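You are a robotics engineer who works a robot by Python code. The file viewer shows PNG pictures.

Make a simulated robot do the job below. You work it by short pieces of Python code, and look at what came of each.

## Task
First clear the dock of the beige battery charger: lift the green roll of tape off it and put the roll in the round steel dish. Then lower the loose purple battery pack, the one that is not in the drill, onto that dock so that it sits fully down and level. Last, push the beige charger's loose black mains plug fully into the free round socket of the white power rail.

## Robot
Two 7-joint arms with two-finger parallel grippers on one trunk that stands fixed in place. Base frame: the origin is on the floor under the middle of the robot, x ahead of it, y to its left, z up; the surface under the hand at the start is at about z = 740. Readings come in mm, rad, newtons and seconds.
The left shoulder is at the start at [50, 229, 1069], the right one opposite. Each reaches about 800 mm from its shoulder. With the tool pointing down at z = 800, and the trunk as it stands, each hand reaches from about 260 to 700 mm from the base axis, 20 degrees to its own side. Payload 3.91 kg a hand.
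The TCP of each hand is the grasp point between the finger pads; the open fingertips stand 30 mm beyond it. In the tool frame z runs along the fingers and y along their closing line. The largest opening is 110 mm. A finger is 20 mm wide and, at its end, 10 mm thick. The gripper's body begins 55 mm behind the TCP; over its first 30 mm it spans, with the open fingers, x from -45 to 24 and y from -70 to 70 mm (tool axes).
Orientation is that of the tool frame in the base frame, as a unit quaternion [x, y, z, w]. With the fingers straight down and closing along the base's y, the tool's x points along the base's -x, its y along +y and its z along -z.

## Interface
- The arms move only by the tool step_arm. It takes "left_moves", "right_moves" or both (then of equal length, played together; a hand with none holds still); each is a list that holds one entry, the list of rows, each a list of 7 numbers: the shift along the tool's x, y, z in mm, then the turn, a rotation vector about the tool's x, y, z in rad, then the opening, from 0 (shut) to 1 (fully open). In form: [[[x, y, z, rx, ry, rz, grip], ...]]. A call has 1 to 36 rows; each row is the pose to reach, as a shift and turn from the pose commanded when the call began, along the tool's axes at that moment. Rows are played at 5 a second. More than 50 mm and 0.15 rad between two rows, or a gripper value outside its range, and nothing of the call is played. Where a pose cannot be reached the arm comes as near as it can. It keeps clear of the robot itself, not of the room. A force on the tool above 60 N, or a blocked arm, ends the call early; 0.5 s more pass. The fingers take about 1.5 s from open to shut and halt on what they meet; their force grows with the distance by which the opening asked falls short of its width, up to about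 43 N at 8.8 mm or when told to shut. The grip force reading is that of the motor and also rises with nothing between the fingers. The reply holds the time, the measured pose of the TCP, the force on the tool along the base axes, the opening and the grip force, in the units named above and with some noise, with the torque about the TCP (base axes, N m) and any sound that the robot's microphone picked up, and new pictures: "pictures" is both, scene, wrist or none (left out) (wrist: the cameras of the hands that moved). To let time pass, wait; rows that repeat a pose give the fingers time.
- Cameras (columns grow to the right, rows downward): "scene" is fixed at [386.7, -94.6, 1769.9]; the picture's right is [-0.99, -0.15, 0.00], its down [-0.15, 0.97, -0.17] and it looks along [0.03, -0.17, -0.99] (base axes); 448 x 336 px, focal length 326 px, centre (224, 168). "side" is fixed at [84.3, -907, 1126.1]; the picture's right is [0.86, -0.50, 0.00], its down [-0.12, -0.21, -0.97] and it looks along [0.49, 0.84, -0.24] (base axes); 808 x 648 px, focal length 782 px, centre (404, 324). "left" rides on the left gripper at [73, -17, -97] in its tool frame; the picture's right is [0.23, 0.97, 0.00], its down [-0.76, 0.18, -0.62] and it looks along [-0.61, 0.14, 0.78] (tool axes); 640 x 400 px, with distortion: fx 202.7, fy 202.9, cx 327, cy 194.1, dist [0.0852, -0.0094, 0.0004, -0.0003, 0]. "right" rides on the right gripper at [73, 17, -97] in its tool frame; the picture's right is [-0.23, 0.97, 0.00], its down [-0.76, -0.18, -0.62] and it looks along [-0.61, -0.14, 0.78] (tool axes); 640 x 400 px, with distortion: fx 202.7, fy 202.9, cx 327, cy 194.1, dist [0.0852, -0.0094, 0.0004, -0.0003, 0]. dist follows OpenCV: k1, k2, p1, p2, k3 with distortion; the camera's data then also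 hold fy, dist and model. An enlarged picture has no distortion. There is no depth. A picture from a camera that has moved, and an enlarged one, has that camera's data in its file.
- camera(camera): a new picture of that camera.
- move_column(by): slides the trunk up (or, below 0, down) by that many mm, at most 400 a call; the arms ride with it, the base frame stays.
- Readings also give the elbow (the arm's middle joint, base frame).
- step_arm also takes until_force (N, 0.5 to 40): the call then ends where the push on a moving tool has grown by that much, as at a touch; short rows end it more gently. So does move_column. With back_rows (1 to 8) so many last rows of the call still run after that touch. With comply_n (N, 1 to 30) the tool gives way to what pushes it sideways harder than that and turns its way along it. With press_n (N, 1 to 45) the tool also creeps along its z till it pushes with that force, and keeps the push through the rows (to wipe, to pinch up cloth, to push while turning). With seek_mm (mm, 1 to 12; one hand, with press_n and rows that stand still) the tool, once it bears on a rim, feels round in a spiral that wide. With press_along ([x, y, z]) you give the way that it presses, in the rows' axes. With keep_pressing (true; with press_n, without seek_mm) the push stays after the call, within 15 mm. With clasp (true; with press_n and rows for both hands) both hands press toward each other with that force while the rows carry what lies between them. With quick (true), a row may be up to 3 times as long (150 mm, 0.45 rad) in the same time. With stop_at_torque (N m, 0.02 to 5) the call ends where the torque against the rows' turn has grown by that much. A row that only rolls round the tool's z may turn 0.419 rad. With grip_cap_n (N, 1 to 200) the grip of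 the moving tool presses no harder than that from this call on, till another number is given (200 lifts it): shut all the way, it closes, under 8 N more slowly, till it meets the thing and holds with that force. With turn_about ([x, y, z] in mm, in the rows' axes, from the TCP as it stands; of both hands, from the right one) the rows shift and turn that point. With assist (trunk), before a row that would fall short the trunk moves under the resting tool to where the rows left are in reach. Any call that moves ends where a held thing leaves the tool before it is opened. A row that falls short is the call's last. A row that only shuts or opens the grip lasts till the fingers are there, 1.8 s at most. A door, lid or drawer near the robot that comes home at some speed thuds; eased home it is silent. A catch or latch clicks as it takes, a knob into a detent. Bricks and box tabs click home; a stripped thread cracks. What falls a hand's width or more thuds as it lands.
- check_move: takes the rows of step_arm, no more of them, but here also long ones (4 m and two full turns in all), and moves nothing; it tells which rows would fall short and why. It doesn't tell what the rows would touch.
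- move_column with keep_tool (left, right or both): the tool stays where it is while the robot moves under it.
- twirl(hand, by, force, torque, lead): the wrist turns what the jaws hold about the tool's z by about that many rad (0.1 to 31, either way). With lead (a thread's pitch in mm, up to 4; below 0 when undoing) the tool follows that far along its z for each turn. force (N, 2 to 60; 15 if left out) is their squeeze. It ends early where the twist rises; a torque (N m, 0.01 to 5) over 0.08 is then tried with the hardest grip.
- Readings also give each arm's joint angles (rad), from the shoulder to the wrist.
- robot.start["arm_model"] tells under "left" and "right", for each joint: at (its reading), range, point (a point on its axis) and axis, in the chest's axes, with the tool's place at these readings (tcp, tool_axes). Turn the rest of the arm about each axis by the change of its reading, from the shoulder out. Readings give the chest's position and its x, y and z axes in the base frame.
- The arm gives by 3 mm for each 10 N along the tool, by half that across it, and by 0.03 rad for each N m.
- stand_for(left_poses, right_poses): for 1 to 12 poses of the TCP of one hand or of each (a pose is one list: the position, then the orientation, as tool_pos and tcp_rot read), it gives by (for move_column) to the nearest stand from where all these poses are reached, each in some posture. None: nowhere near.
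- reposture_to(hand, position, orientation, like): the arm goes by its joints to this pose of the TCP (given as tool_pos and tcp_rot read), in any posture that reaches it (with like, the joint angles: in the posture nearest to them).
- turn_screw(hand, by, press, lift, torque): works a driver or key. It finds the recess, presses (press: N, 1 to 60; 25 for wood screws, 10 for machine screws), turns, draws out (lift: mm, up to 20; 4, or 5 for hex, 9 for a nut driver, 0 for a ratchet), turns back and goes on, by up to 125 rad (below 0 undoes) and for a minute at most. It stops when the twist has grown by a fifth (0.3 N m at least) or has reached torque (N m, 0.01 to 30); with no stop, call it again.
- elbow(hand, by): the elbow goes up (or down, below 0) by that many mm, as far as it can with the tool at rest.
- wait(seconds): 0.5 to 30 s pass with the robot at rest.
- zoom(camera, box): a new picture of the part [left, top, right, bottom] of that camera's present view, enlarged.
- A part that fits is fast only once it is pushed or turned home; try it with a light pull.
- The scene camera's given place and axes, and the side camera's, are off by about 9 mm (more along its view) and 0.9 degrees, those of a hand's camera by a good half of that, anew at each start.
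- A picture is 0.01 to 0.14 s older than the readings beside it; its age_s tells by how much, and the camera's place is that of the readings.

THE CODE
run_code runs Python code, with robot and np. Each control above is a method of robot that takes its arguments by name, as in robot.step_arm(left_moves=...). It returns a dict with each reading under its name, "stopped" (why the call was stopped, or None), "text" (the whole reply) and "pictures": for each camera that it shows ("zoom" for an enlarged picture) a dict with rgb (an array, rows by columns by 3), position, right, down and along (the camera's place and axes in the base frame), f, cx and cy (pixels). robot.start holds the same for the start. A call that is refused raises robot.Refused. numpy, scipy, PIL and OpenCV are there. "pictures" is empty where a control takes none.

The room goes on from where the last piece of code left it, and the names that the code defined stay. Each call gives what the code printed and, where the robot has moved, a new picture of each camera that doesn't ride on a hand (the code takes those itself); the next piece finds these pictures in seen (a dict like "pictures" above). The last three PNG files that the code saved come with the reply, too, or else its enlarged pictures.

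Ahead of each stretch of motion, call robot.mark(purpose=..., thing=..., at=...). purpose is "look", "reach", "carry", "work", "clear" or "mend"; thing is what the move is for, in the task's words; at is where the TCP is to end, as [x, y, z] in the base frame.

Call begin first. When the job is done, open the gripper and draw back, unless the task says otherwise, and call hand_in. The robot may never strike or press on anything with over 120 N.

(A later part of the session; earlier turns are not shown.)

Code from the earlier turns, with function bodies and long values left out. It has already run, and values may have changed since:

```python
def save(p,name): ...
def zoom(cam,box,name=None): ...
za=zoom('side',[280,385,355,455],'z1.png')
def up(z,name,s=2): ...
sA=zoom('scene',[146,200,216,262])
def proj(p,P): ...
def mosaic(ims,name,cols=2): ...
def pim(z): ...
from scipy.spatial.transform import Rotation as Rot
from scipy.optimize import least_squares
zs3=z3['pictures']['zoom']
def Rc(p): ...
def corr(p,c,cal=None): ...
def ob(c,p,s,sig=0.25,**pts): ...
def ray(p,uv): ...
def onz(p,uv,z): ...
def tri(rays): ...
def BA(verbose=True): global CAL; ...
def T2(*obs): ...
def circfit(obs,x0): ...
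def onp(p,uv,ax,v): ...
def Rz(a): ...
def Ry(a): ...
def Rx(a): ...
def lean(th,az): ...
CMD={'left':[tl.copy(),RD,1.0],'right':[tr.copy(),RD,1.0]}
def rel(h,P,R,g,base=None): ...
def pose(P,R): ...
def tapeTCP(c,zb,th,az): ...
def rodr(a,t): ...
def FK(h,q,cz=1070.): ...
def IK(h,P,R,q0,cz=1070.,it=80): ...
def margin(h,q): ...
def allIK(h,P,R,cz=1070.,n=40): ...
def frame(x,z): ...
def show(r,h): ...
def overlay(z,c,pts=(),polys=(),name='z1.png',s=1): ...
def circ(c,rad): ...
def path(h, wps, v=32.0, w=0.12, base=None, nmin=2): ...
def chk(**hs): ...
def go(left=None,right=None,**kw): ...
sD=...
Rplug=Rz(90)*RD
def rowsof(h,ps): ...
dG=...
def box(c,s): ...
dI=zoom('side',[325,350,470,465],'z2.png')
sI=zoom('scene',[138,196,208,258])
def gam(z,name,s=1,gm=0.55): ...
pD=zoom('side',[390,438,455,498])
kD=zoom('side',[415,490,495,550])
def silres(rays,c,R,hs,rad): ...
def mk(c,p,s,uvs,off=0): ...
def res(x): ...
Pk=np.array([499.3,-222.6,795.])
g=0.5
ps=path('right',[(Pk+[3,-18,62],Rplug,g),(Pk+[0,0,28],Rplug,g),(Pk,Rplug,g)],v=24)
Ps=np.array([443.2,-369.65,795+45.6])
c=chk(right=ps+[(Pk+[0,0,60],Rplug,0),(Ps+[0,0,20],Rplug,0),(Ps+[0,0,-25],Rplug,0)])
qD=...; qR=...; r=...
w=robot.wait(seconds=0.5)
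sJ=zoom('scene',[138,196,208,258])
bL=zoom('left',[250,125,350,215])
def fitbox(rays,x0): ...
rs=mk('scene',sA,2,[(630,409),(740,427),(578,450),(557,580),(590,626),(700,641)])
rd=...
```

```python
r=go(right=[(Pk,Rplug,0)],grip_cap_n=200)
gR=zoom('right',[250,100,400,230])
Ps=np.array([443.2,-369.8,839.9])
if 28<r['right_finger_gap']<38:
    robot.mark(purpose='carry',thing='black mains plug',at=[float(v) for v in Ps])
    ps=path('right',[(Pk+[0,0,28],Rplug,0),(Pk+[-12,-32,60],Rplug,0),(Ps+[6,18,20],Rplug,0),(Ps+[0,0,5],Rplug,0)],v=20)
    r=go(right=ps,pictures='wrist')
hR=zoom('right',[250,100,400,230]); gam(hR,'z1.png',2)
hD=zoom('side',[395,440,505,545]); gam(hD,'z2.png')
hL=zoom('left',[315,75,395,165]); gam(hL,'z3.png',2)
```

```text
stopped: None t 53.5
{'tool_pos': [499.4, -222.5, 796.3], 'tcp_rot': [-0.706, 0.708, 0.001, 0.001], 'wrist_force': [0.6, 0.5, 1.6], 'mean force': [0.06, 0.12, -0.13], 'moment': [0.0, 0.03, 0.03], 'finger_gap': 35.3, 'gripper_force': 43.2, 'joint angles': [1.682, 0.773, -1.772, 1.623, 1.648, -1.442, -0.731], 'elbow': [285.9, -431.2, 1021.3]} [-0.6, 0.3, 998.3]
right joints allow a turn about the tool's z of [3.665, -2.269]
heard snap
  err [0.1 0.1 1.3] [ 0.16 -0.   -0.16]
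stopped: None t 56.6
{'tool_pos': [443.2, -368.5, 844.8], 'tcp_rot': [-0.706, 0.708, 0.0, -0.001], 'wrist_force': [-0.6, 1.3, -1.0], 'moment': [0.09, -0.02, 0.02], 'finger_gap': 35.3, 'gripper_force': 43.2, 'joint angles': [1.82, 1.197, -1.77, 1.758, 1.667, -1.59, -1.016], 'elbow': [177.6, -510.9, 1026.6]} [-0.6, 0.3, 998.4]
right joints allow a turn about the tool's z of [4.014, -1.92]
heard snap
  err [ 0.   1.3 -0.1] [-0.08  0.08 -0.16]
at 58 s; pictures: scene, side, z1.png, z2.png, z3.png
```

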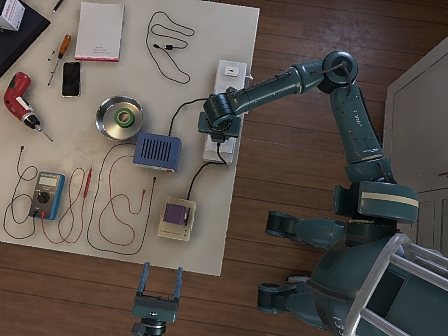

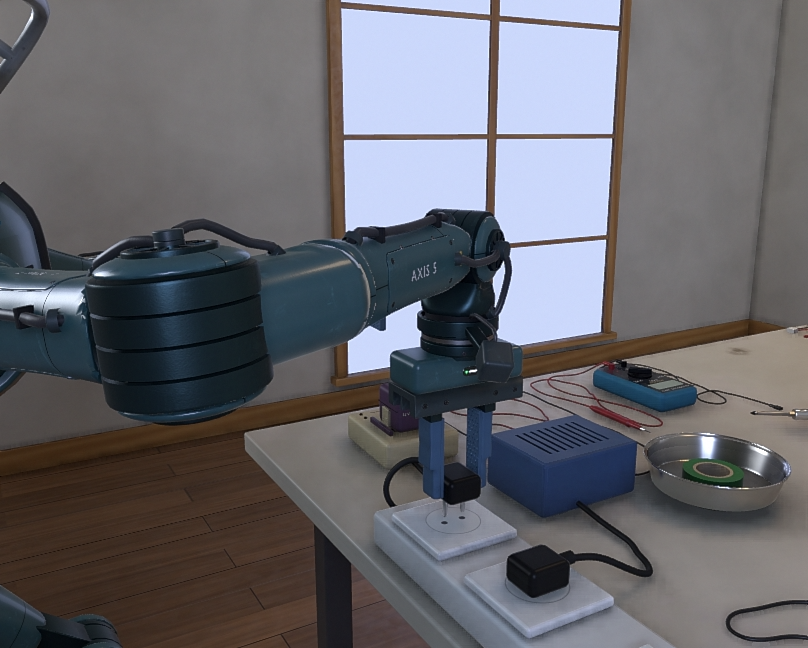

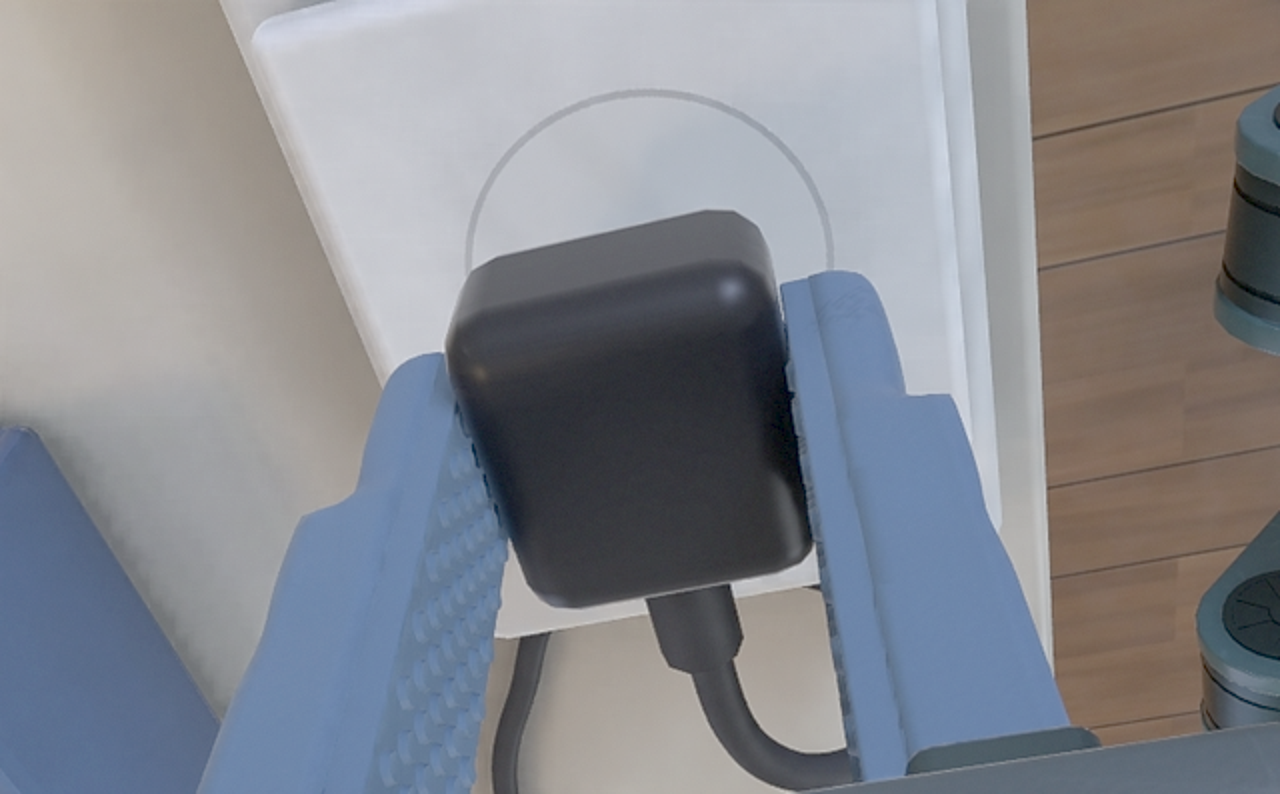

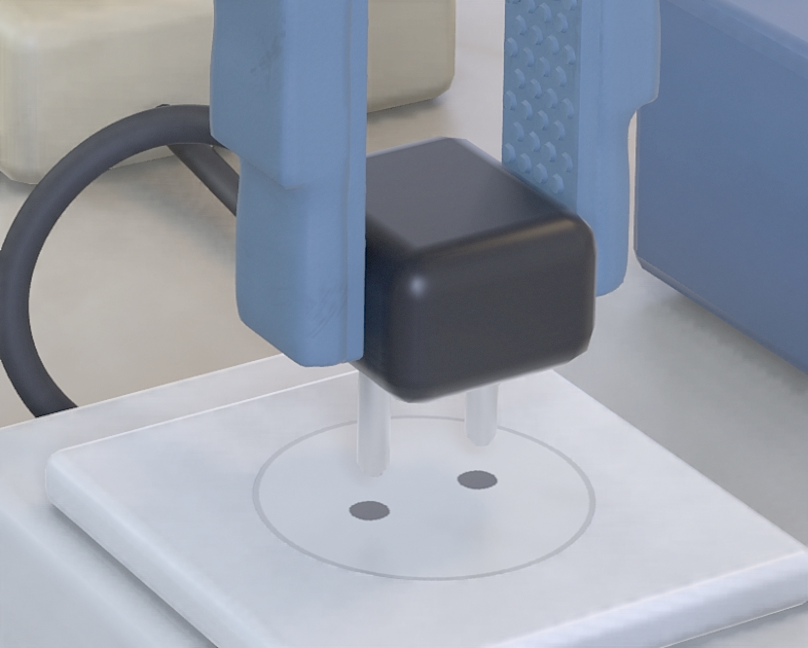

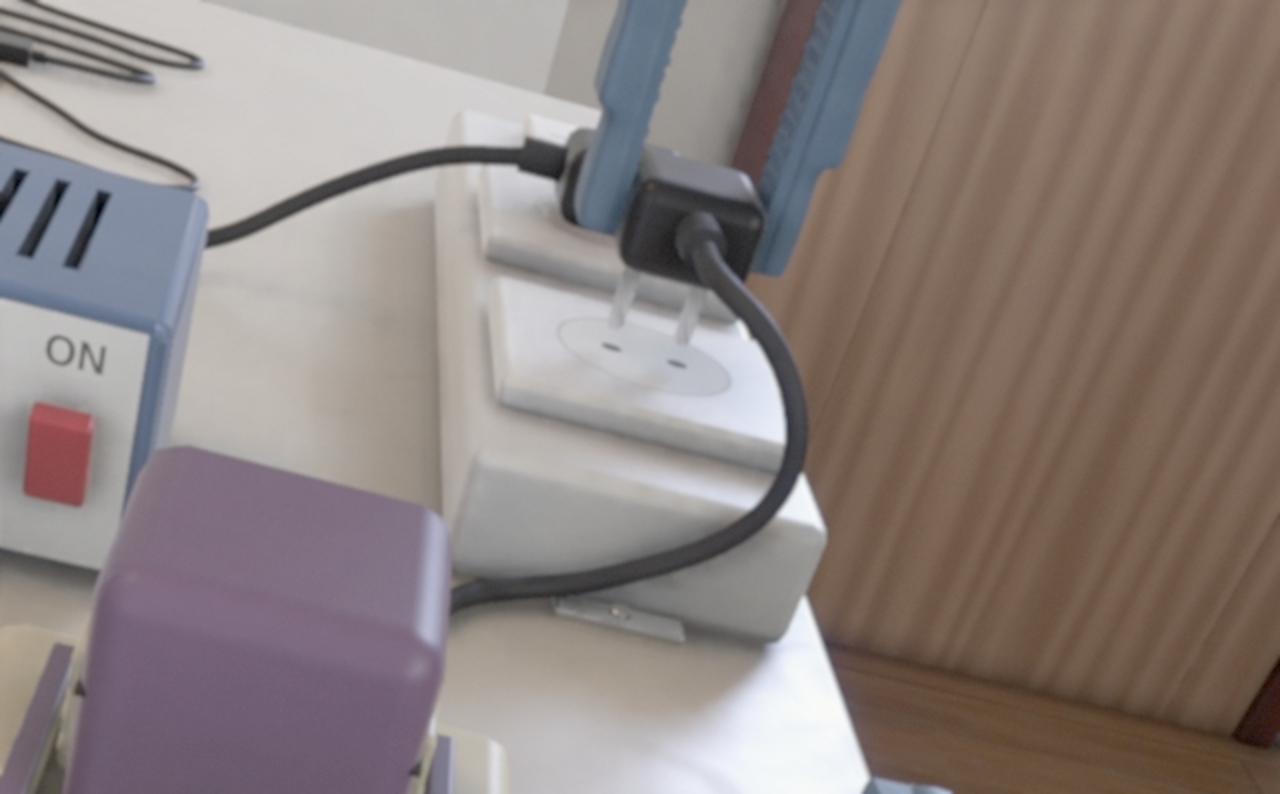

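```python
sK=zoom('scene',[142,188,212,250]); up(sK,'z1.png')
hD2=zoom('side',[425,490,485,535]); gam(hD2,'z2.png',1,1.3)
print(hR['position']-Rplug.apply([73,17,-97]))
print('holes side',onz(corr(hD,'side'),(369,510),785.6),onz(corr(hD,'side'),(477,480),785.6))
offl=np.array([443.2,-369.65,785.6])-(onp(corr(hL,'left'),(611/2,346/2),1,-369.65)+onp(corr(hL,'left'),(677/2,364/2),1,-369.65))/2
for a,b in(((374,474),(683,343)),((482,443),(616,326))):
    print(tri(mk('side',hD,1,[a])+mk('left',hL,2,[b],offl)).round(1))
cr=corr(hR,'right'); Q=np.array([onz(cr,np.array(uv)/2,785.6) for uv in[(469,250),(497,173),(560,115),(645,92),(740,115),(805,180),(831,255)]])
S=least_squares(lambda x:np.linalg.norm(Q[:,:2]-x[:2],axis=1)-x[2],[443,-370,24]);print(S.x,S.fun.round(2))
```

```text
[ 442.1 -370.   844.9]
holes side [ 433.78113134 -369.51500361  785.6       ] [ 452.66890969 -369.65829203  785.6       ]
[ 434.1 -369.8  791.3]
[ 453.3 -369.6  791.3]
[ 440.59557284 -370.43806546   24.31716681] [ 0.04 -0.13  0.02  0.13  0.07 -0.29  0.16]
at 58 s; pictures: z1.png, z2.png
```

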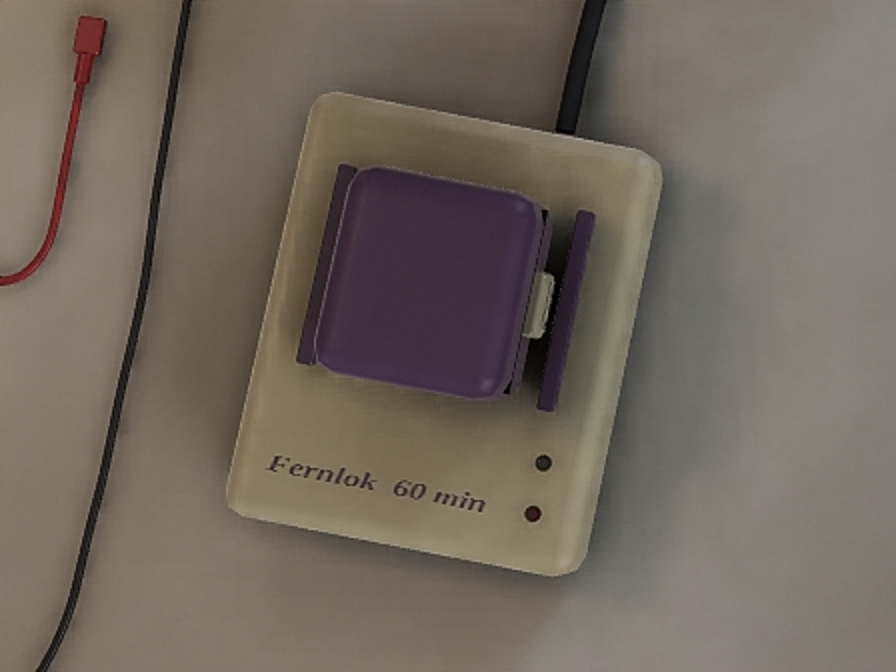

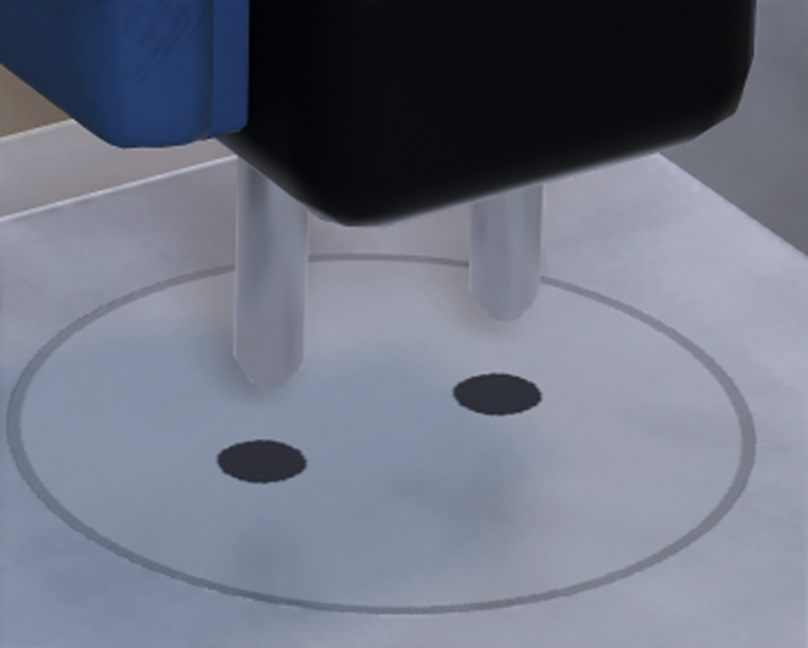

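```python
c0=np.array([onz(corr(sA,'scene'),np.array(uv)/2,783) for uv in[(238,125),(478,163),(445,363),(202,325)]]);c1=np.array([onz(corr(sK,'scene'),np.array(uv)/2,783) for uv in[(348,165),(586,211),(546,409),(305,362)]])
print('charger shift',(c1.mean(0)-c0.mean(0)).round(1),np.linalg.norm(c1.mean(0)-c0.mean(0)), np.degrees(np.arctan2(*(c1[0]-c1[1])[1::-1])-np.arctan2(*(c0[0]-c0[1])[1::-1])))
Pi=Ps+[-0.4,0,0]
robot.mark(purpose='work',thing='black mains plug',at=[float(v) for v in Pi+[0,0,-20]])
ps=[(Pi+[0,0,dz],Rplug,0) for dz in (3,1,-1,-3,-5,-7,-9,-11,-13,-15,-17,-19,-21,-22,-22,-22)]
r=go(right=ps,until_force=22)
iD=zoom('side',[395,455,505,560]); gam(iD,'z2.png')
iR=zoom('right',[250,100,400,230]); gam(iR,'z1.png',2)
```

```text
charger shift [-12.7 -26.    0. ] 28.952731231461296 -1.9631074221166311
stopped: None t 61.2
{'tool_pos': [443.2, -371.5, 825.1], 'tcp_rot': [-0.704, 0.71, -0.001, -0.004], 'wrist_force': [-5.6, -1.8, 16.1], 'mean force': [-5.02, -2.0, 16.38], 'moment': [-0.1, 0.18, -0.07], 'finger_gap': 35.3, 'gripper_force': 43.1, 'joint angles': [1.775, 1.197, -1.777, 1.759, 1.639, -1.55, -1.011], 'elbow': [181.4, -513.3, 1021.4]} [-2.3, 0.1, 999.1]
right joints allow a turn about the tool's z of [4.014, -1.92]
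heard snap
  err [ 0.4 -1.7  7.2] [-0.41  0.24 -0.49]
at 61 s; pictures: scene, side, z2.png, z1.png
```

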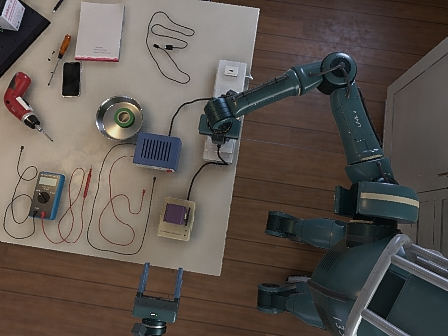

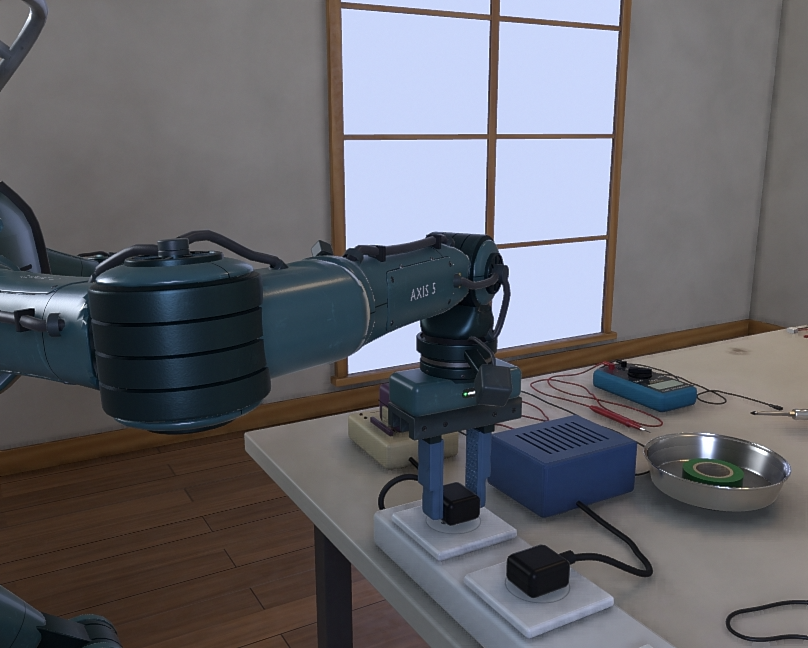

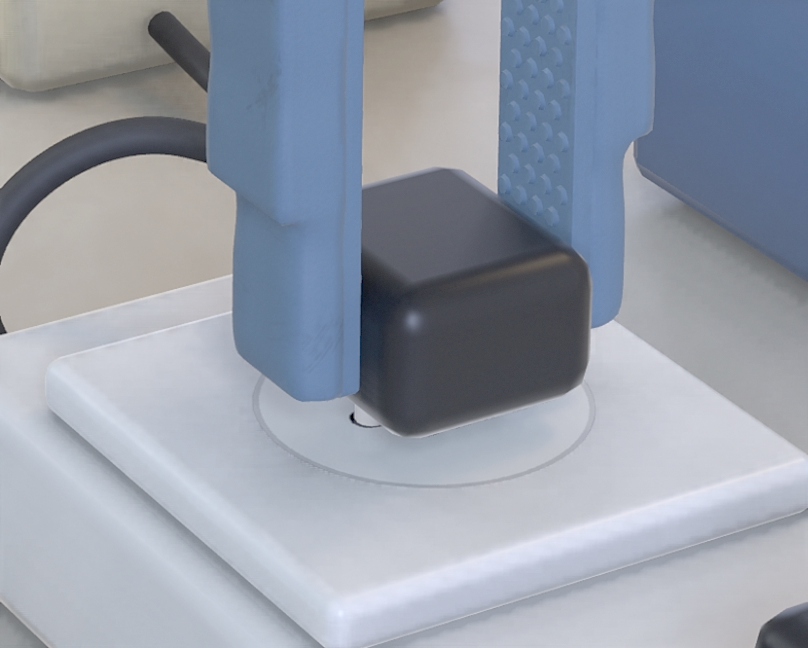

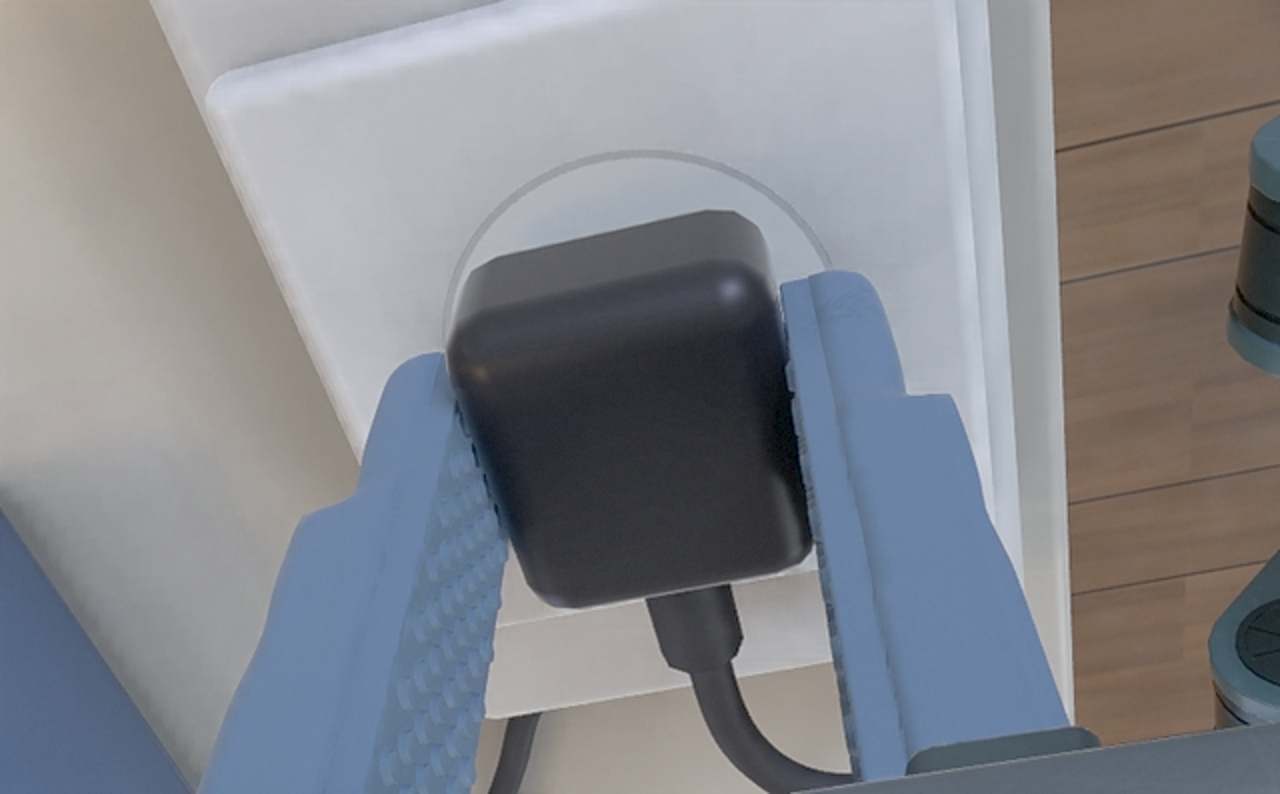

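```python
ps=[(Pi+[-1.4*k/9,-0.3*k/9,-22-1.6*k],Rplug,0) for k in range(1,10)]; ps+=[ps[-1]]*2
r=go(right=ps,until_force=19)
iD=zoom('side',[395,455,505,560]); gam(iD,'z2.png')
sL=zoom('scene',[142,188,212,250]); up(sL,'z1.png')
iL=zoom('left',[315,75,395,165]); gam(iL,'z3.png',2)
```

```text
stopped: None t 63.6
{'tool_pos': [443.3, -371.6, 819.5], 'tcp_rot': [-0.706, 0.708, -0.006, -0.005], 'wrist_force': [-5.3, -4.2, 33.3], 'mean force': [-5.21, -5.2, 33.42], 'moment': [-0.3, 0.31, -0.07], 'finger_gap': 35.3, 'gripper_force': 43.1, 'joint angles': [1.759, 1.197, -1.777, 1.765, 1.621, -1.536, -1.007], 'elbow': [178.7, -511.8, 1016.3]} [-2.0, 1.2, 998.0]
right joints allow a turn about the tool's z of [4.014, -1.92]
heard snap
  err [ 1.9 -1.5 16. ] [-0.89 -0.08 -0.16]
at 64 s; pictures: scene, side, z2.png, z1.png, z3.png
```

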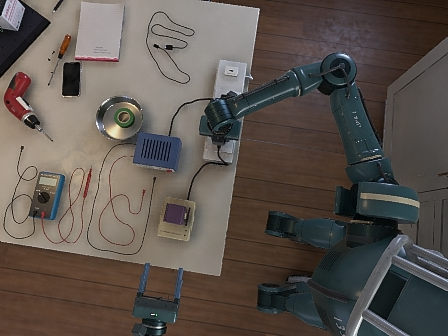

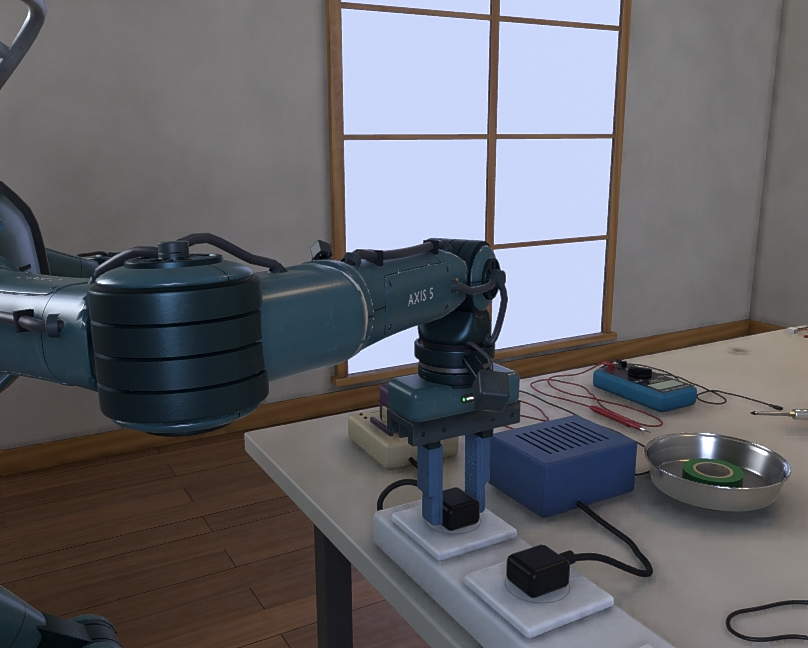

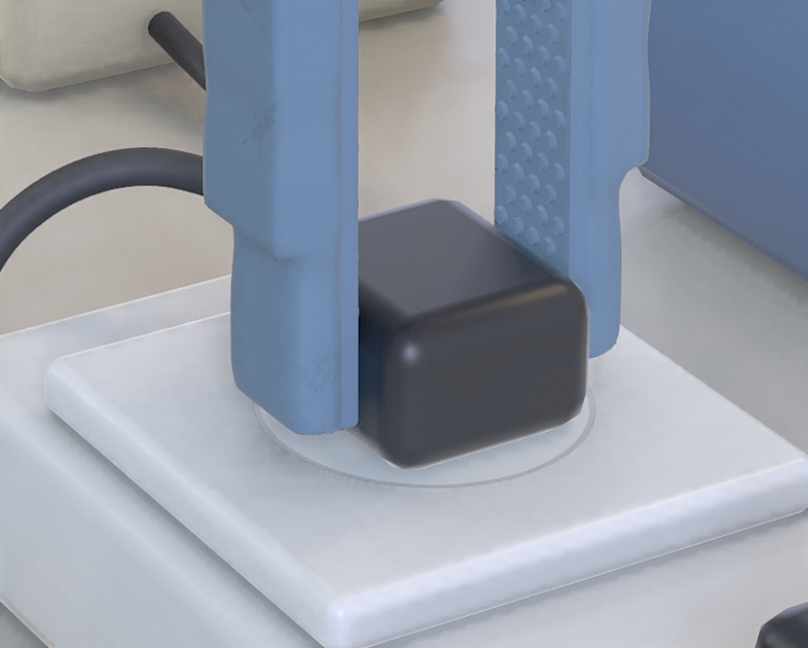

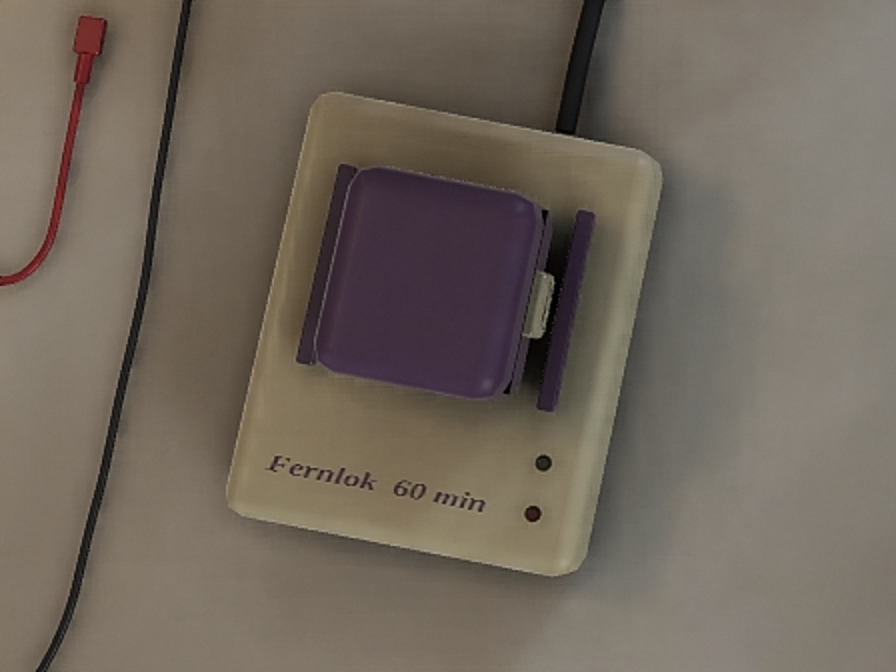

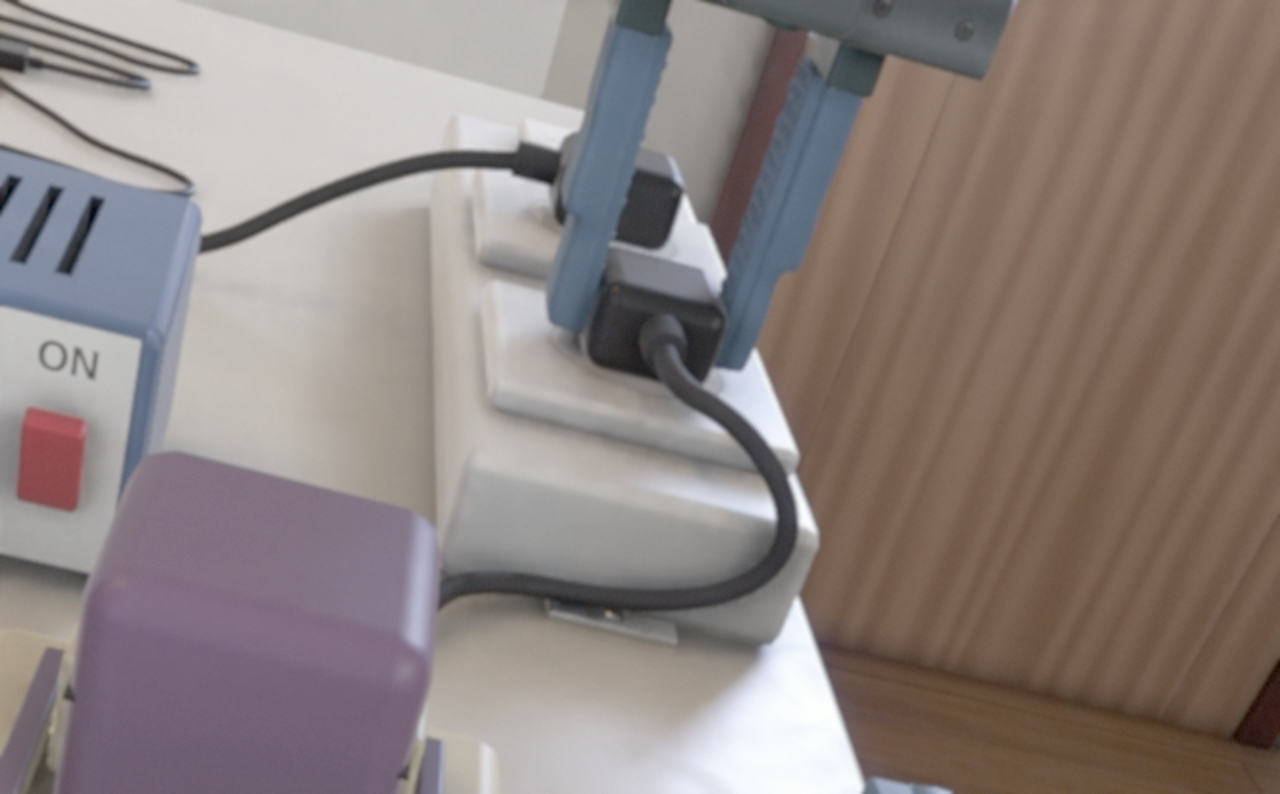

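```python
jD=zoom('side',[425,480,495,540]); gam(jD,'z1.png')
oD=zoom('side',[495,535,585,610]); gam(oD,'z2.png')
hs=np.array([17.5,19,11.3]);rad=3.9
def fitz(rays,c0):
    S=least_squares(lambda x:np.r_[silres(rays,x,Rot.identity(),hs,rad),(x[1]-c0[1])*3],c0); return S.x.round(2),np.abs(S.fun).max().round(2)
print('loose',fitz(mk('side',pD,1,[(181,210),(181,290),(215,358),(320,438),(420,457),(560,421),(636,270),(636,350),(480,110),(600,189),(330,115),(410,97)]),[499.3,-222.5,772]))
print('hover',fitz(mk('side',hD,1,[(380,152),(430,140),(480,150),(440,397),(550,369),(595,270),(594,330),(380,385)]),[443.5,-369.7,822]))
print('in',fitz(mk('side',iD,1,[(370,215),(430,200),(480,214),(440,461),(550,429),(588,320),(586,390),(375,445)]),[443.2,-369.7,797]))
print('other',fitz(mk('side',zs3,1,[(395,420),(395,455),(430,388),(480,371),(530,388),(565,440),(563,470),(500,503),(540,491),(430,489)]),[443.2,-479.7,797]))
lL=zoom('left',[300,150,350,200]); gam(lL,'z3.png',1,1)
```

```text
loose (array([ 499.42, -222.5 ,  772.31]), np.float64(0.44))
hover (array([ 443.96, -369.7 ,  821.99]), np.float64(0.37))
in (array([ 443.55, -369.69,  797.45]), np.float64(0.84))
other (array([ 451.48, -479.73,  790.26]), np.float64(2.47))
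at 64 s; pictures: z1.png, z2.png, z3.png
```

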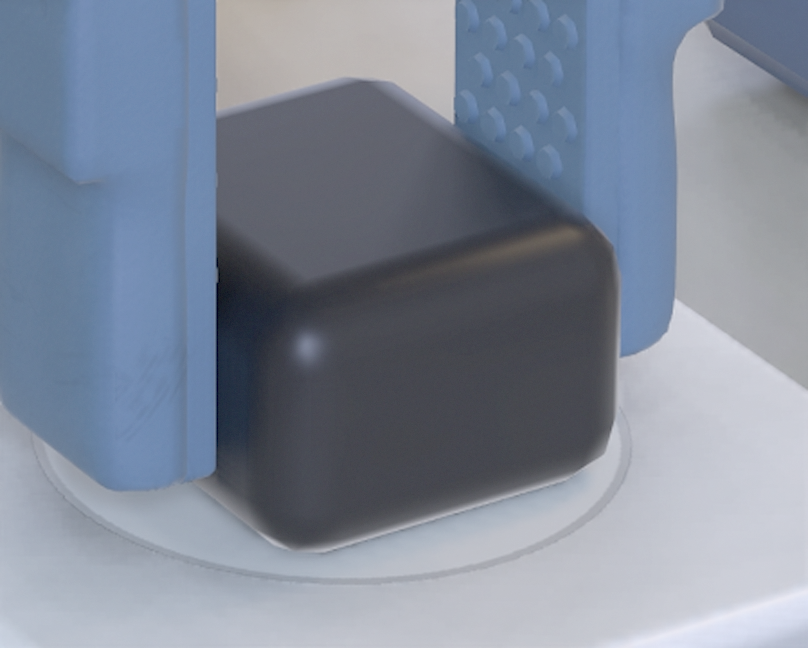

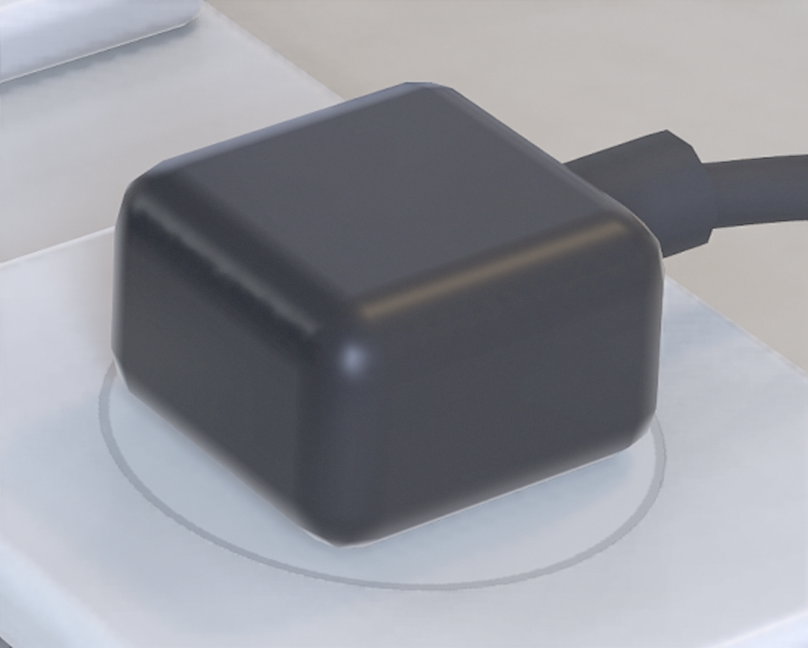

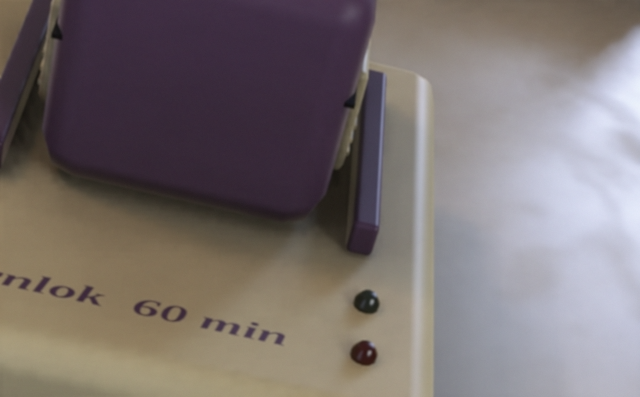

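```python
def cfit(p,uvs):
    Q=np.array([onz(corr(p,'side'),uv,785.5) for uv in uvs]); S=least_squares(lambda x:np.r_[np.linalg.norm(Q[:,:2]-x[:2],axis=1)-x[2],(x[2]-R0c)*3],[443,Q[:,1].mean(),24]); return S.x
Q=np.array([onz(corr(kD,'side'),uv,785.5) for uv in[(112,320),(370,198),(662,340),(410,463),(200,425),(580,245)]]); S=least_squares(lambda x:np.linalg.norm(Q[:,:2]-x[:2],axis=1)-x[2],[443,-370,24]); print(S.x); R0c=S.x[2]
co=cfit(oD,[(105,410),(160,505),(280,566),(430,586),(570,561),(660,455)]); print(co)
hs=np.array([19,17.5,11.3]); print('other',fitz(mk('side',oD,1,[(115,240),(112,340),(200,147),(370,92),(500,118),(610,198),(663,290),(658,400),(420,527),(580,467),(160,420),(270,509)]),[co[0],co[1],797]))
hs=np.array([17.5,19,11.3]); print('mine',fitz(mk('side',jD,1,[(230,110),(320,84),(420,98),(450,120),(619,300),(615,420),(370,540),(540,486),(235,513),(260,535)]),[443.2,S.x[1],797]))
```

```text
[ 443.21662734 -369.53791726   24.75451429]
[ 443.40646096 -489.19062176   24.75222214]
other (array([ 443.29, -489.2 ,  797.58]), np.float64(0.48))
mine (array([ 443.61, -369.54,  797.1 ]), np.float64(0.49))
at 64 s; pictures: none, as the robot has not moved
```

```python
ps=[(Pi+[dx,0,dz],Rplug,0) for dx,dz in ((-1.1,-32),(-0.7,-26),(-0.3,-21),(0,-18),(0,-18),(0,-18),(0,-18))]
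r=go(right=ps)
jD2=zoom('side',[425,480,495,540]); gam(jD2,'z1.png')
lL=zoom('left',[300,150,350,200]); gam(lL,'z3.png',1,1)
```

```text
stopped: None t 65.1
{'tool_pos': [443.5, -371.8, 819.6], 'tcp_rot': [-0.706, 0.708, -0.002, -0.004], 'wrist_force': [-3.1, 1.3, -3.0], 'mean force': [-2.69, 0.87, -2.5], 'moment': [-0.25, -0.15, -0.13], 'finger_gap': 35.3, 'gripper_force': 43.5, 'joint angles': [1.759, 1.201, -1.77, 1.768, 1.627, -1.543, -1.007], 'elbow': [179.3, -512.4, 1016.5]} [0.6, -0.4, 998.6]
right joints allow a turn about the tool's z of [4.014, -1.92]
  err [ 0.7 -2.  -2.3] [-0.49  0.16 -0.16]
at 65 s; pictures: scene, side, z1.png, z3.png
```

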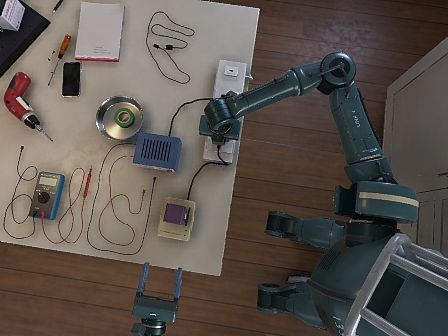

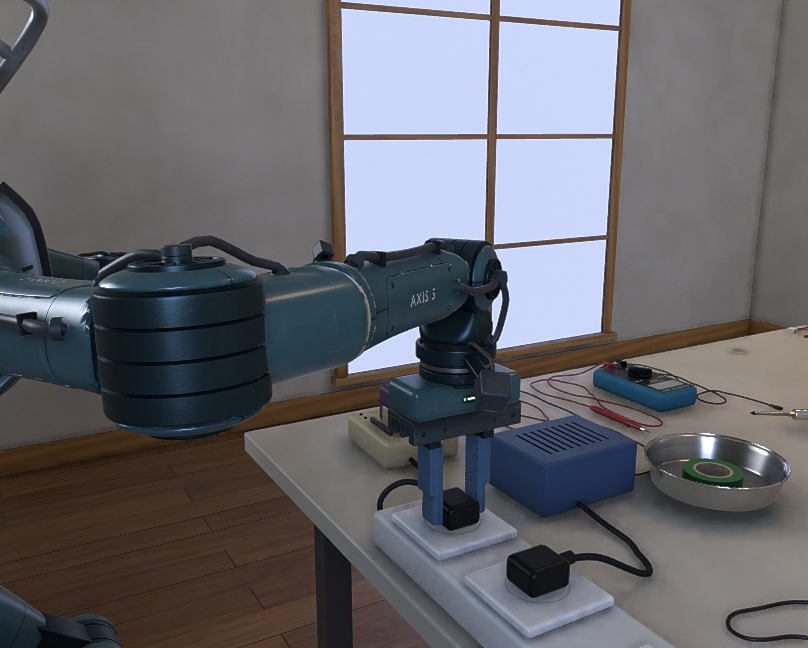

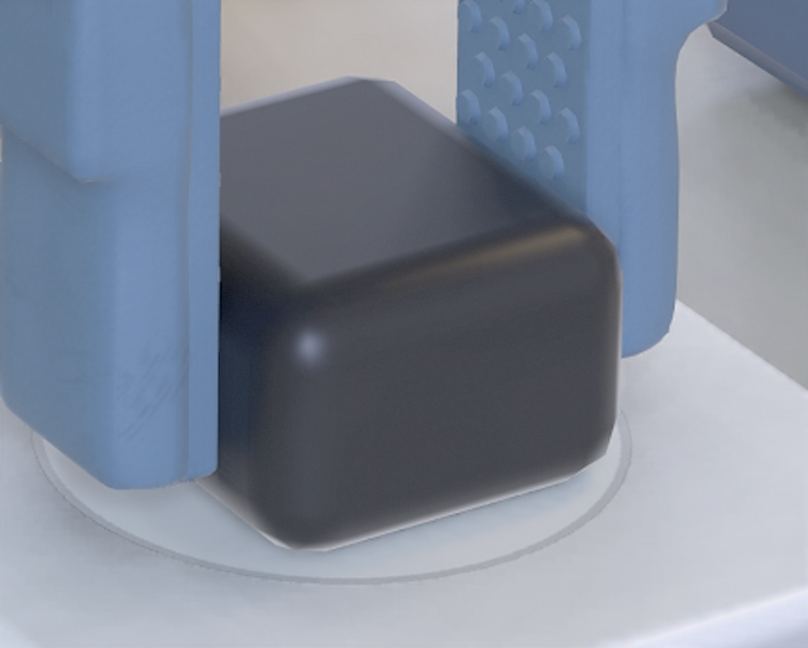

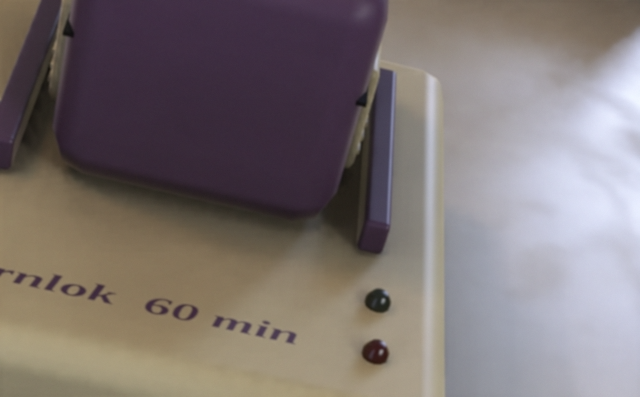

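```python
Pe=np.array([450.,-375,935]); g=0.55
robot.mark(purpose='clear',thing='black mains plug',at=[float(v) for v in Pe])
P0=CMD['right'][0].copy()
ps=[(P0,Rplug,g)]+path('right',[(P0+[0,0,40],Rplug,g),(Pe,Rplug,g)],base=(P0,Rplug,g),v=25)
print(chk(right=ps))
r=go(right=ps,pictures='wrist')
jD3=zoom('side',[330,360,530,560]); gam(jD3,'z1.png',1,1)
sM=zoom('scene',[142,188,212,250]); up(sM,'z2.png')
lL=zoom('left',[265,115,355,205]); gam(lL,'z3.png',2,1)
```

```text
every row is in reach
stopped: None t 67.5
{'tool_pos': [450.4, -374.8, 933.7], 'tcp_rot': [-0.706, 0.708, -0.002, 0.0], 'wrist_force': [-0.3, 0.3, 0.4], 'moment': [-0.04, -0.01, 0.0], 'finger_gap': 60.8, 'gripper_force': 0.1, 'joint angles': [1.95, 1.14, -1.67, 1.646, 1.747, -1.799, -1.049], 'elbow': [190.2, -503.3, 1054.7]} [-0.7, 0.2, 998.1]
right joints allow a turn about the tool's z of [4.014, -1.92]
  err [ 0.4  0.2 -1.3] [-0.16 -0.16 -0.16]
at 68 s; pictures: scene, side, z1.png, z2.png, z3.png
```

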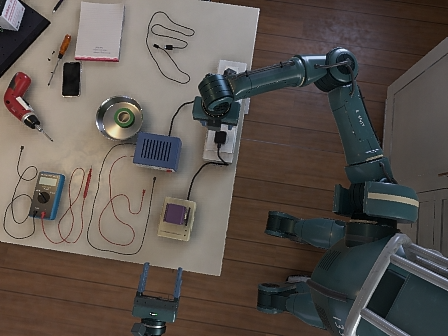

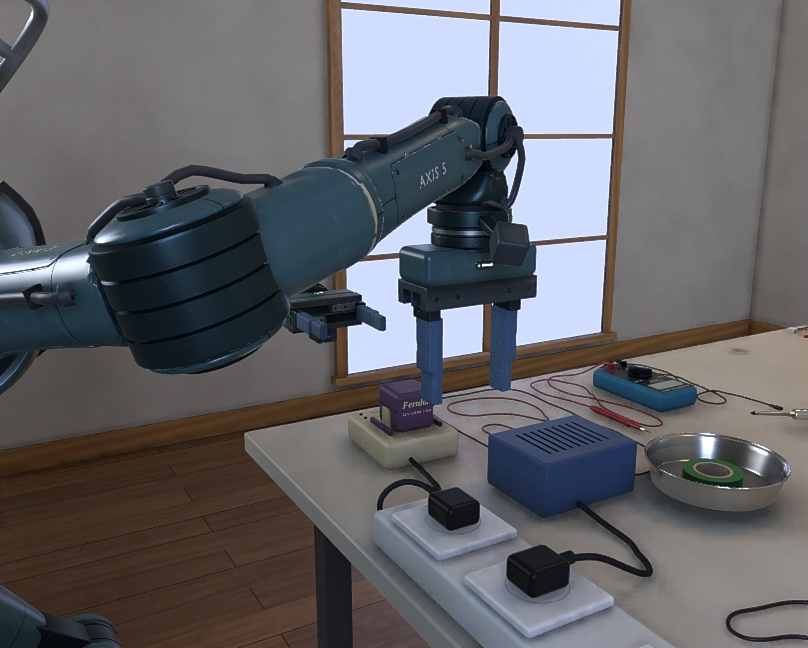

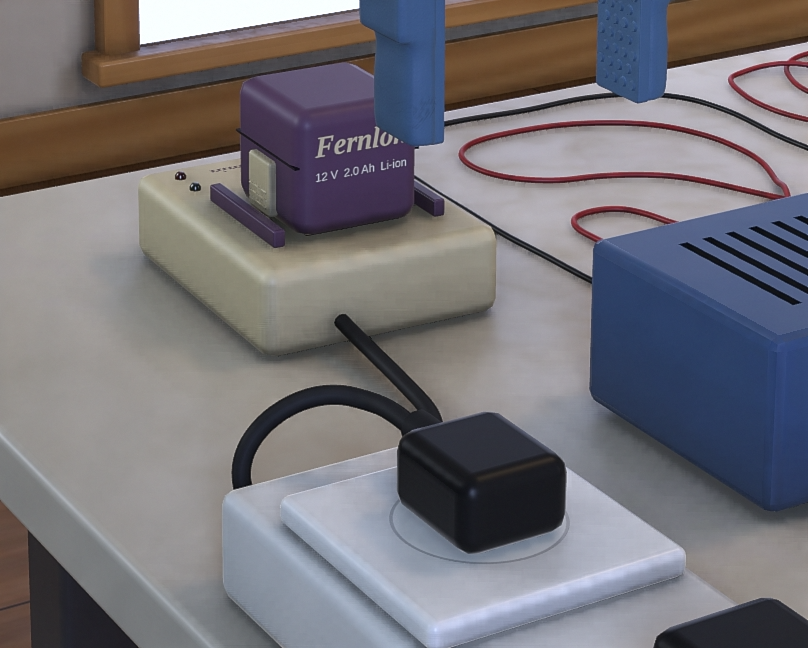

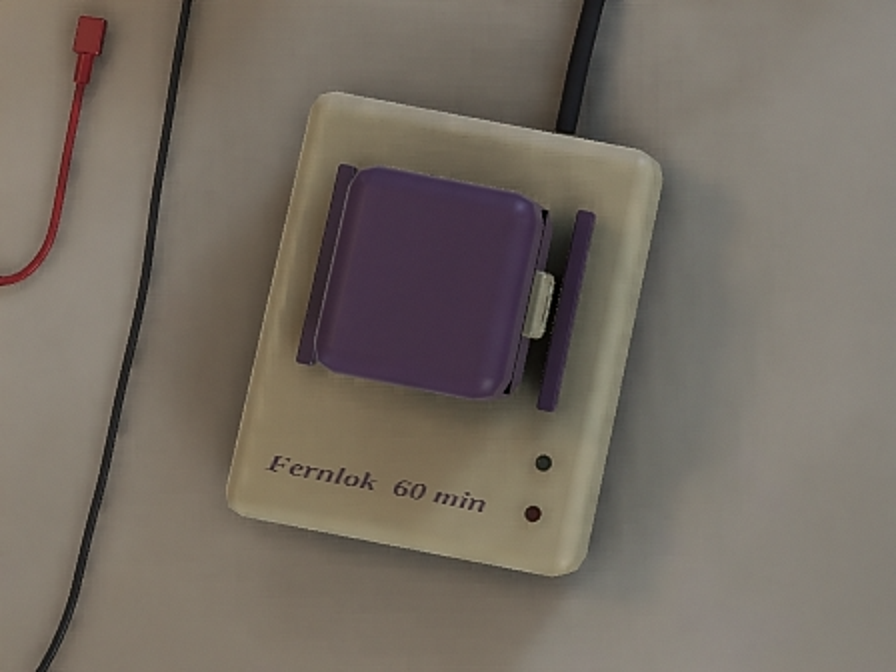

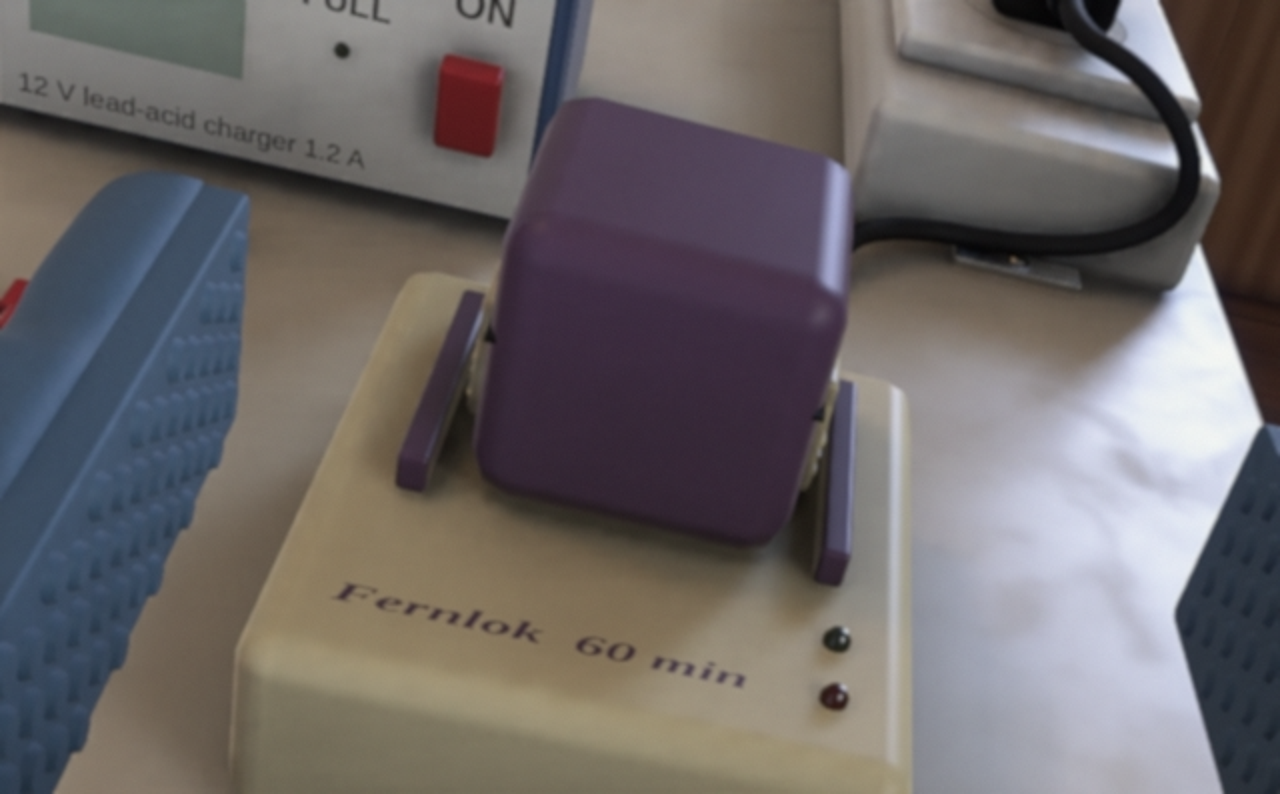

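```python
import cv2
dM=zoom('side',[335,365,470,473],'z2.png')
def ortho(p,c,cx,cy,z,half=70,res=0.2):
    u=np.arange(-half,half,res); X,Y=np.meshgrid(cx-u,cy+u); P=np.stack([X.ravel(),Y.ravel(),np.full(X.size,z)],1)
    q=proj(corr(p,c),P).reshape(*X.shape,2).astype(np.float32)-0.5
    return cv2.remap(np.asarray(p['rgb']).astype(np.uint8),q[...,0],q[...,1],cv2.INTER_CUBIC),X,Y
def reg(pa,pb,c,mask,z,x0):
    u=np.arange(-75,75,0.3); X,Y=np.meshgrid(u,u); m=mask(X,Y); L=np.stack([X[m],Y[m],np.zeros(m.sum())],1)
    def grad(p):
        a=cv2.GaussianBlur(np.log(np.asarray(p['rgb'])[...,1].astype(np.float32)+8),(0,0),1.0); return a-cv2.GaussianBlur(a,(0,0),4)
    from scipy.ndimage import map_coordinates
    def samp(p,G,P): q=proj(corr(p,'scene'),P); return map_coordinates(G,[q[:,1]-.5,q[:,0]-.5],order=1,mode='nearest')
    Ga,Gb=grad(pa),grad(pb); c=np.array([c[0],c[1],z]); a=samp(pa,Ga,c+L)
    S=least_squares(lambda x:samp(pb,Gb,c+[x[0],x[1],0]+Rz(x[2]).apply(L))-a,x0,loss='soft_l1',f_scale=0.03); return S.x.round(2)
mch=lambda X,Y:((Y>36)&(Y<64)&(abs(X)<42))|((X<-33)&(X>-41)&(abs(Y)<32))
print('charger start->seated',reg(sD,sI,(550.75,-92.23),mch,777,[0.2,1,0]))
print('charger seated->now',reg(sI,sM,(550.9,-91.1),mch,777,[-13,-27,-2]))
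mb=lambda X,Y:((abs(Y)>24)&(abs(Y)<31)&(abs(X)<18))|((X>22)&(X<28)&(abs(Y)<20))
print('pack seated->now',reg(sI,sM,(550.9,-91.1),mb,820,[-13,-27,-2]))
mb2=lambda X,Y:((X<-23)&(X>-32)&(abs(Y)<27))
print('pack(latch) seated->now',reg(sI,sM,(550.9,-91.1),mb2,803,[-13,-27,-2]))
print('pack seated->seated2',reg(sI,sJ,(550.9,-91.1),mb,820,[0,0,0.01]),reg(sI,sJ,(550.9,-91.1),mch,777,[0,0,0.01]))
```

```text
charger start->seated [0.32 1.47 0.64]
charger seated->now [-13.27 -27.34  -2.79]
pack seated->now [-13.23 -27.35  -2.54]
pack(latch) seated->now [-13.14 -27.15  -2.66]
pack seated->seated2 [ 0.    0.02 -0.02] [0.04 0.01 0.04]
at 68 s; pictures: z2.png
```

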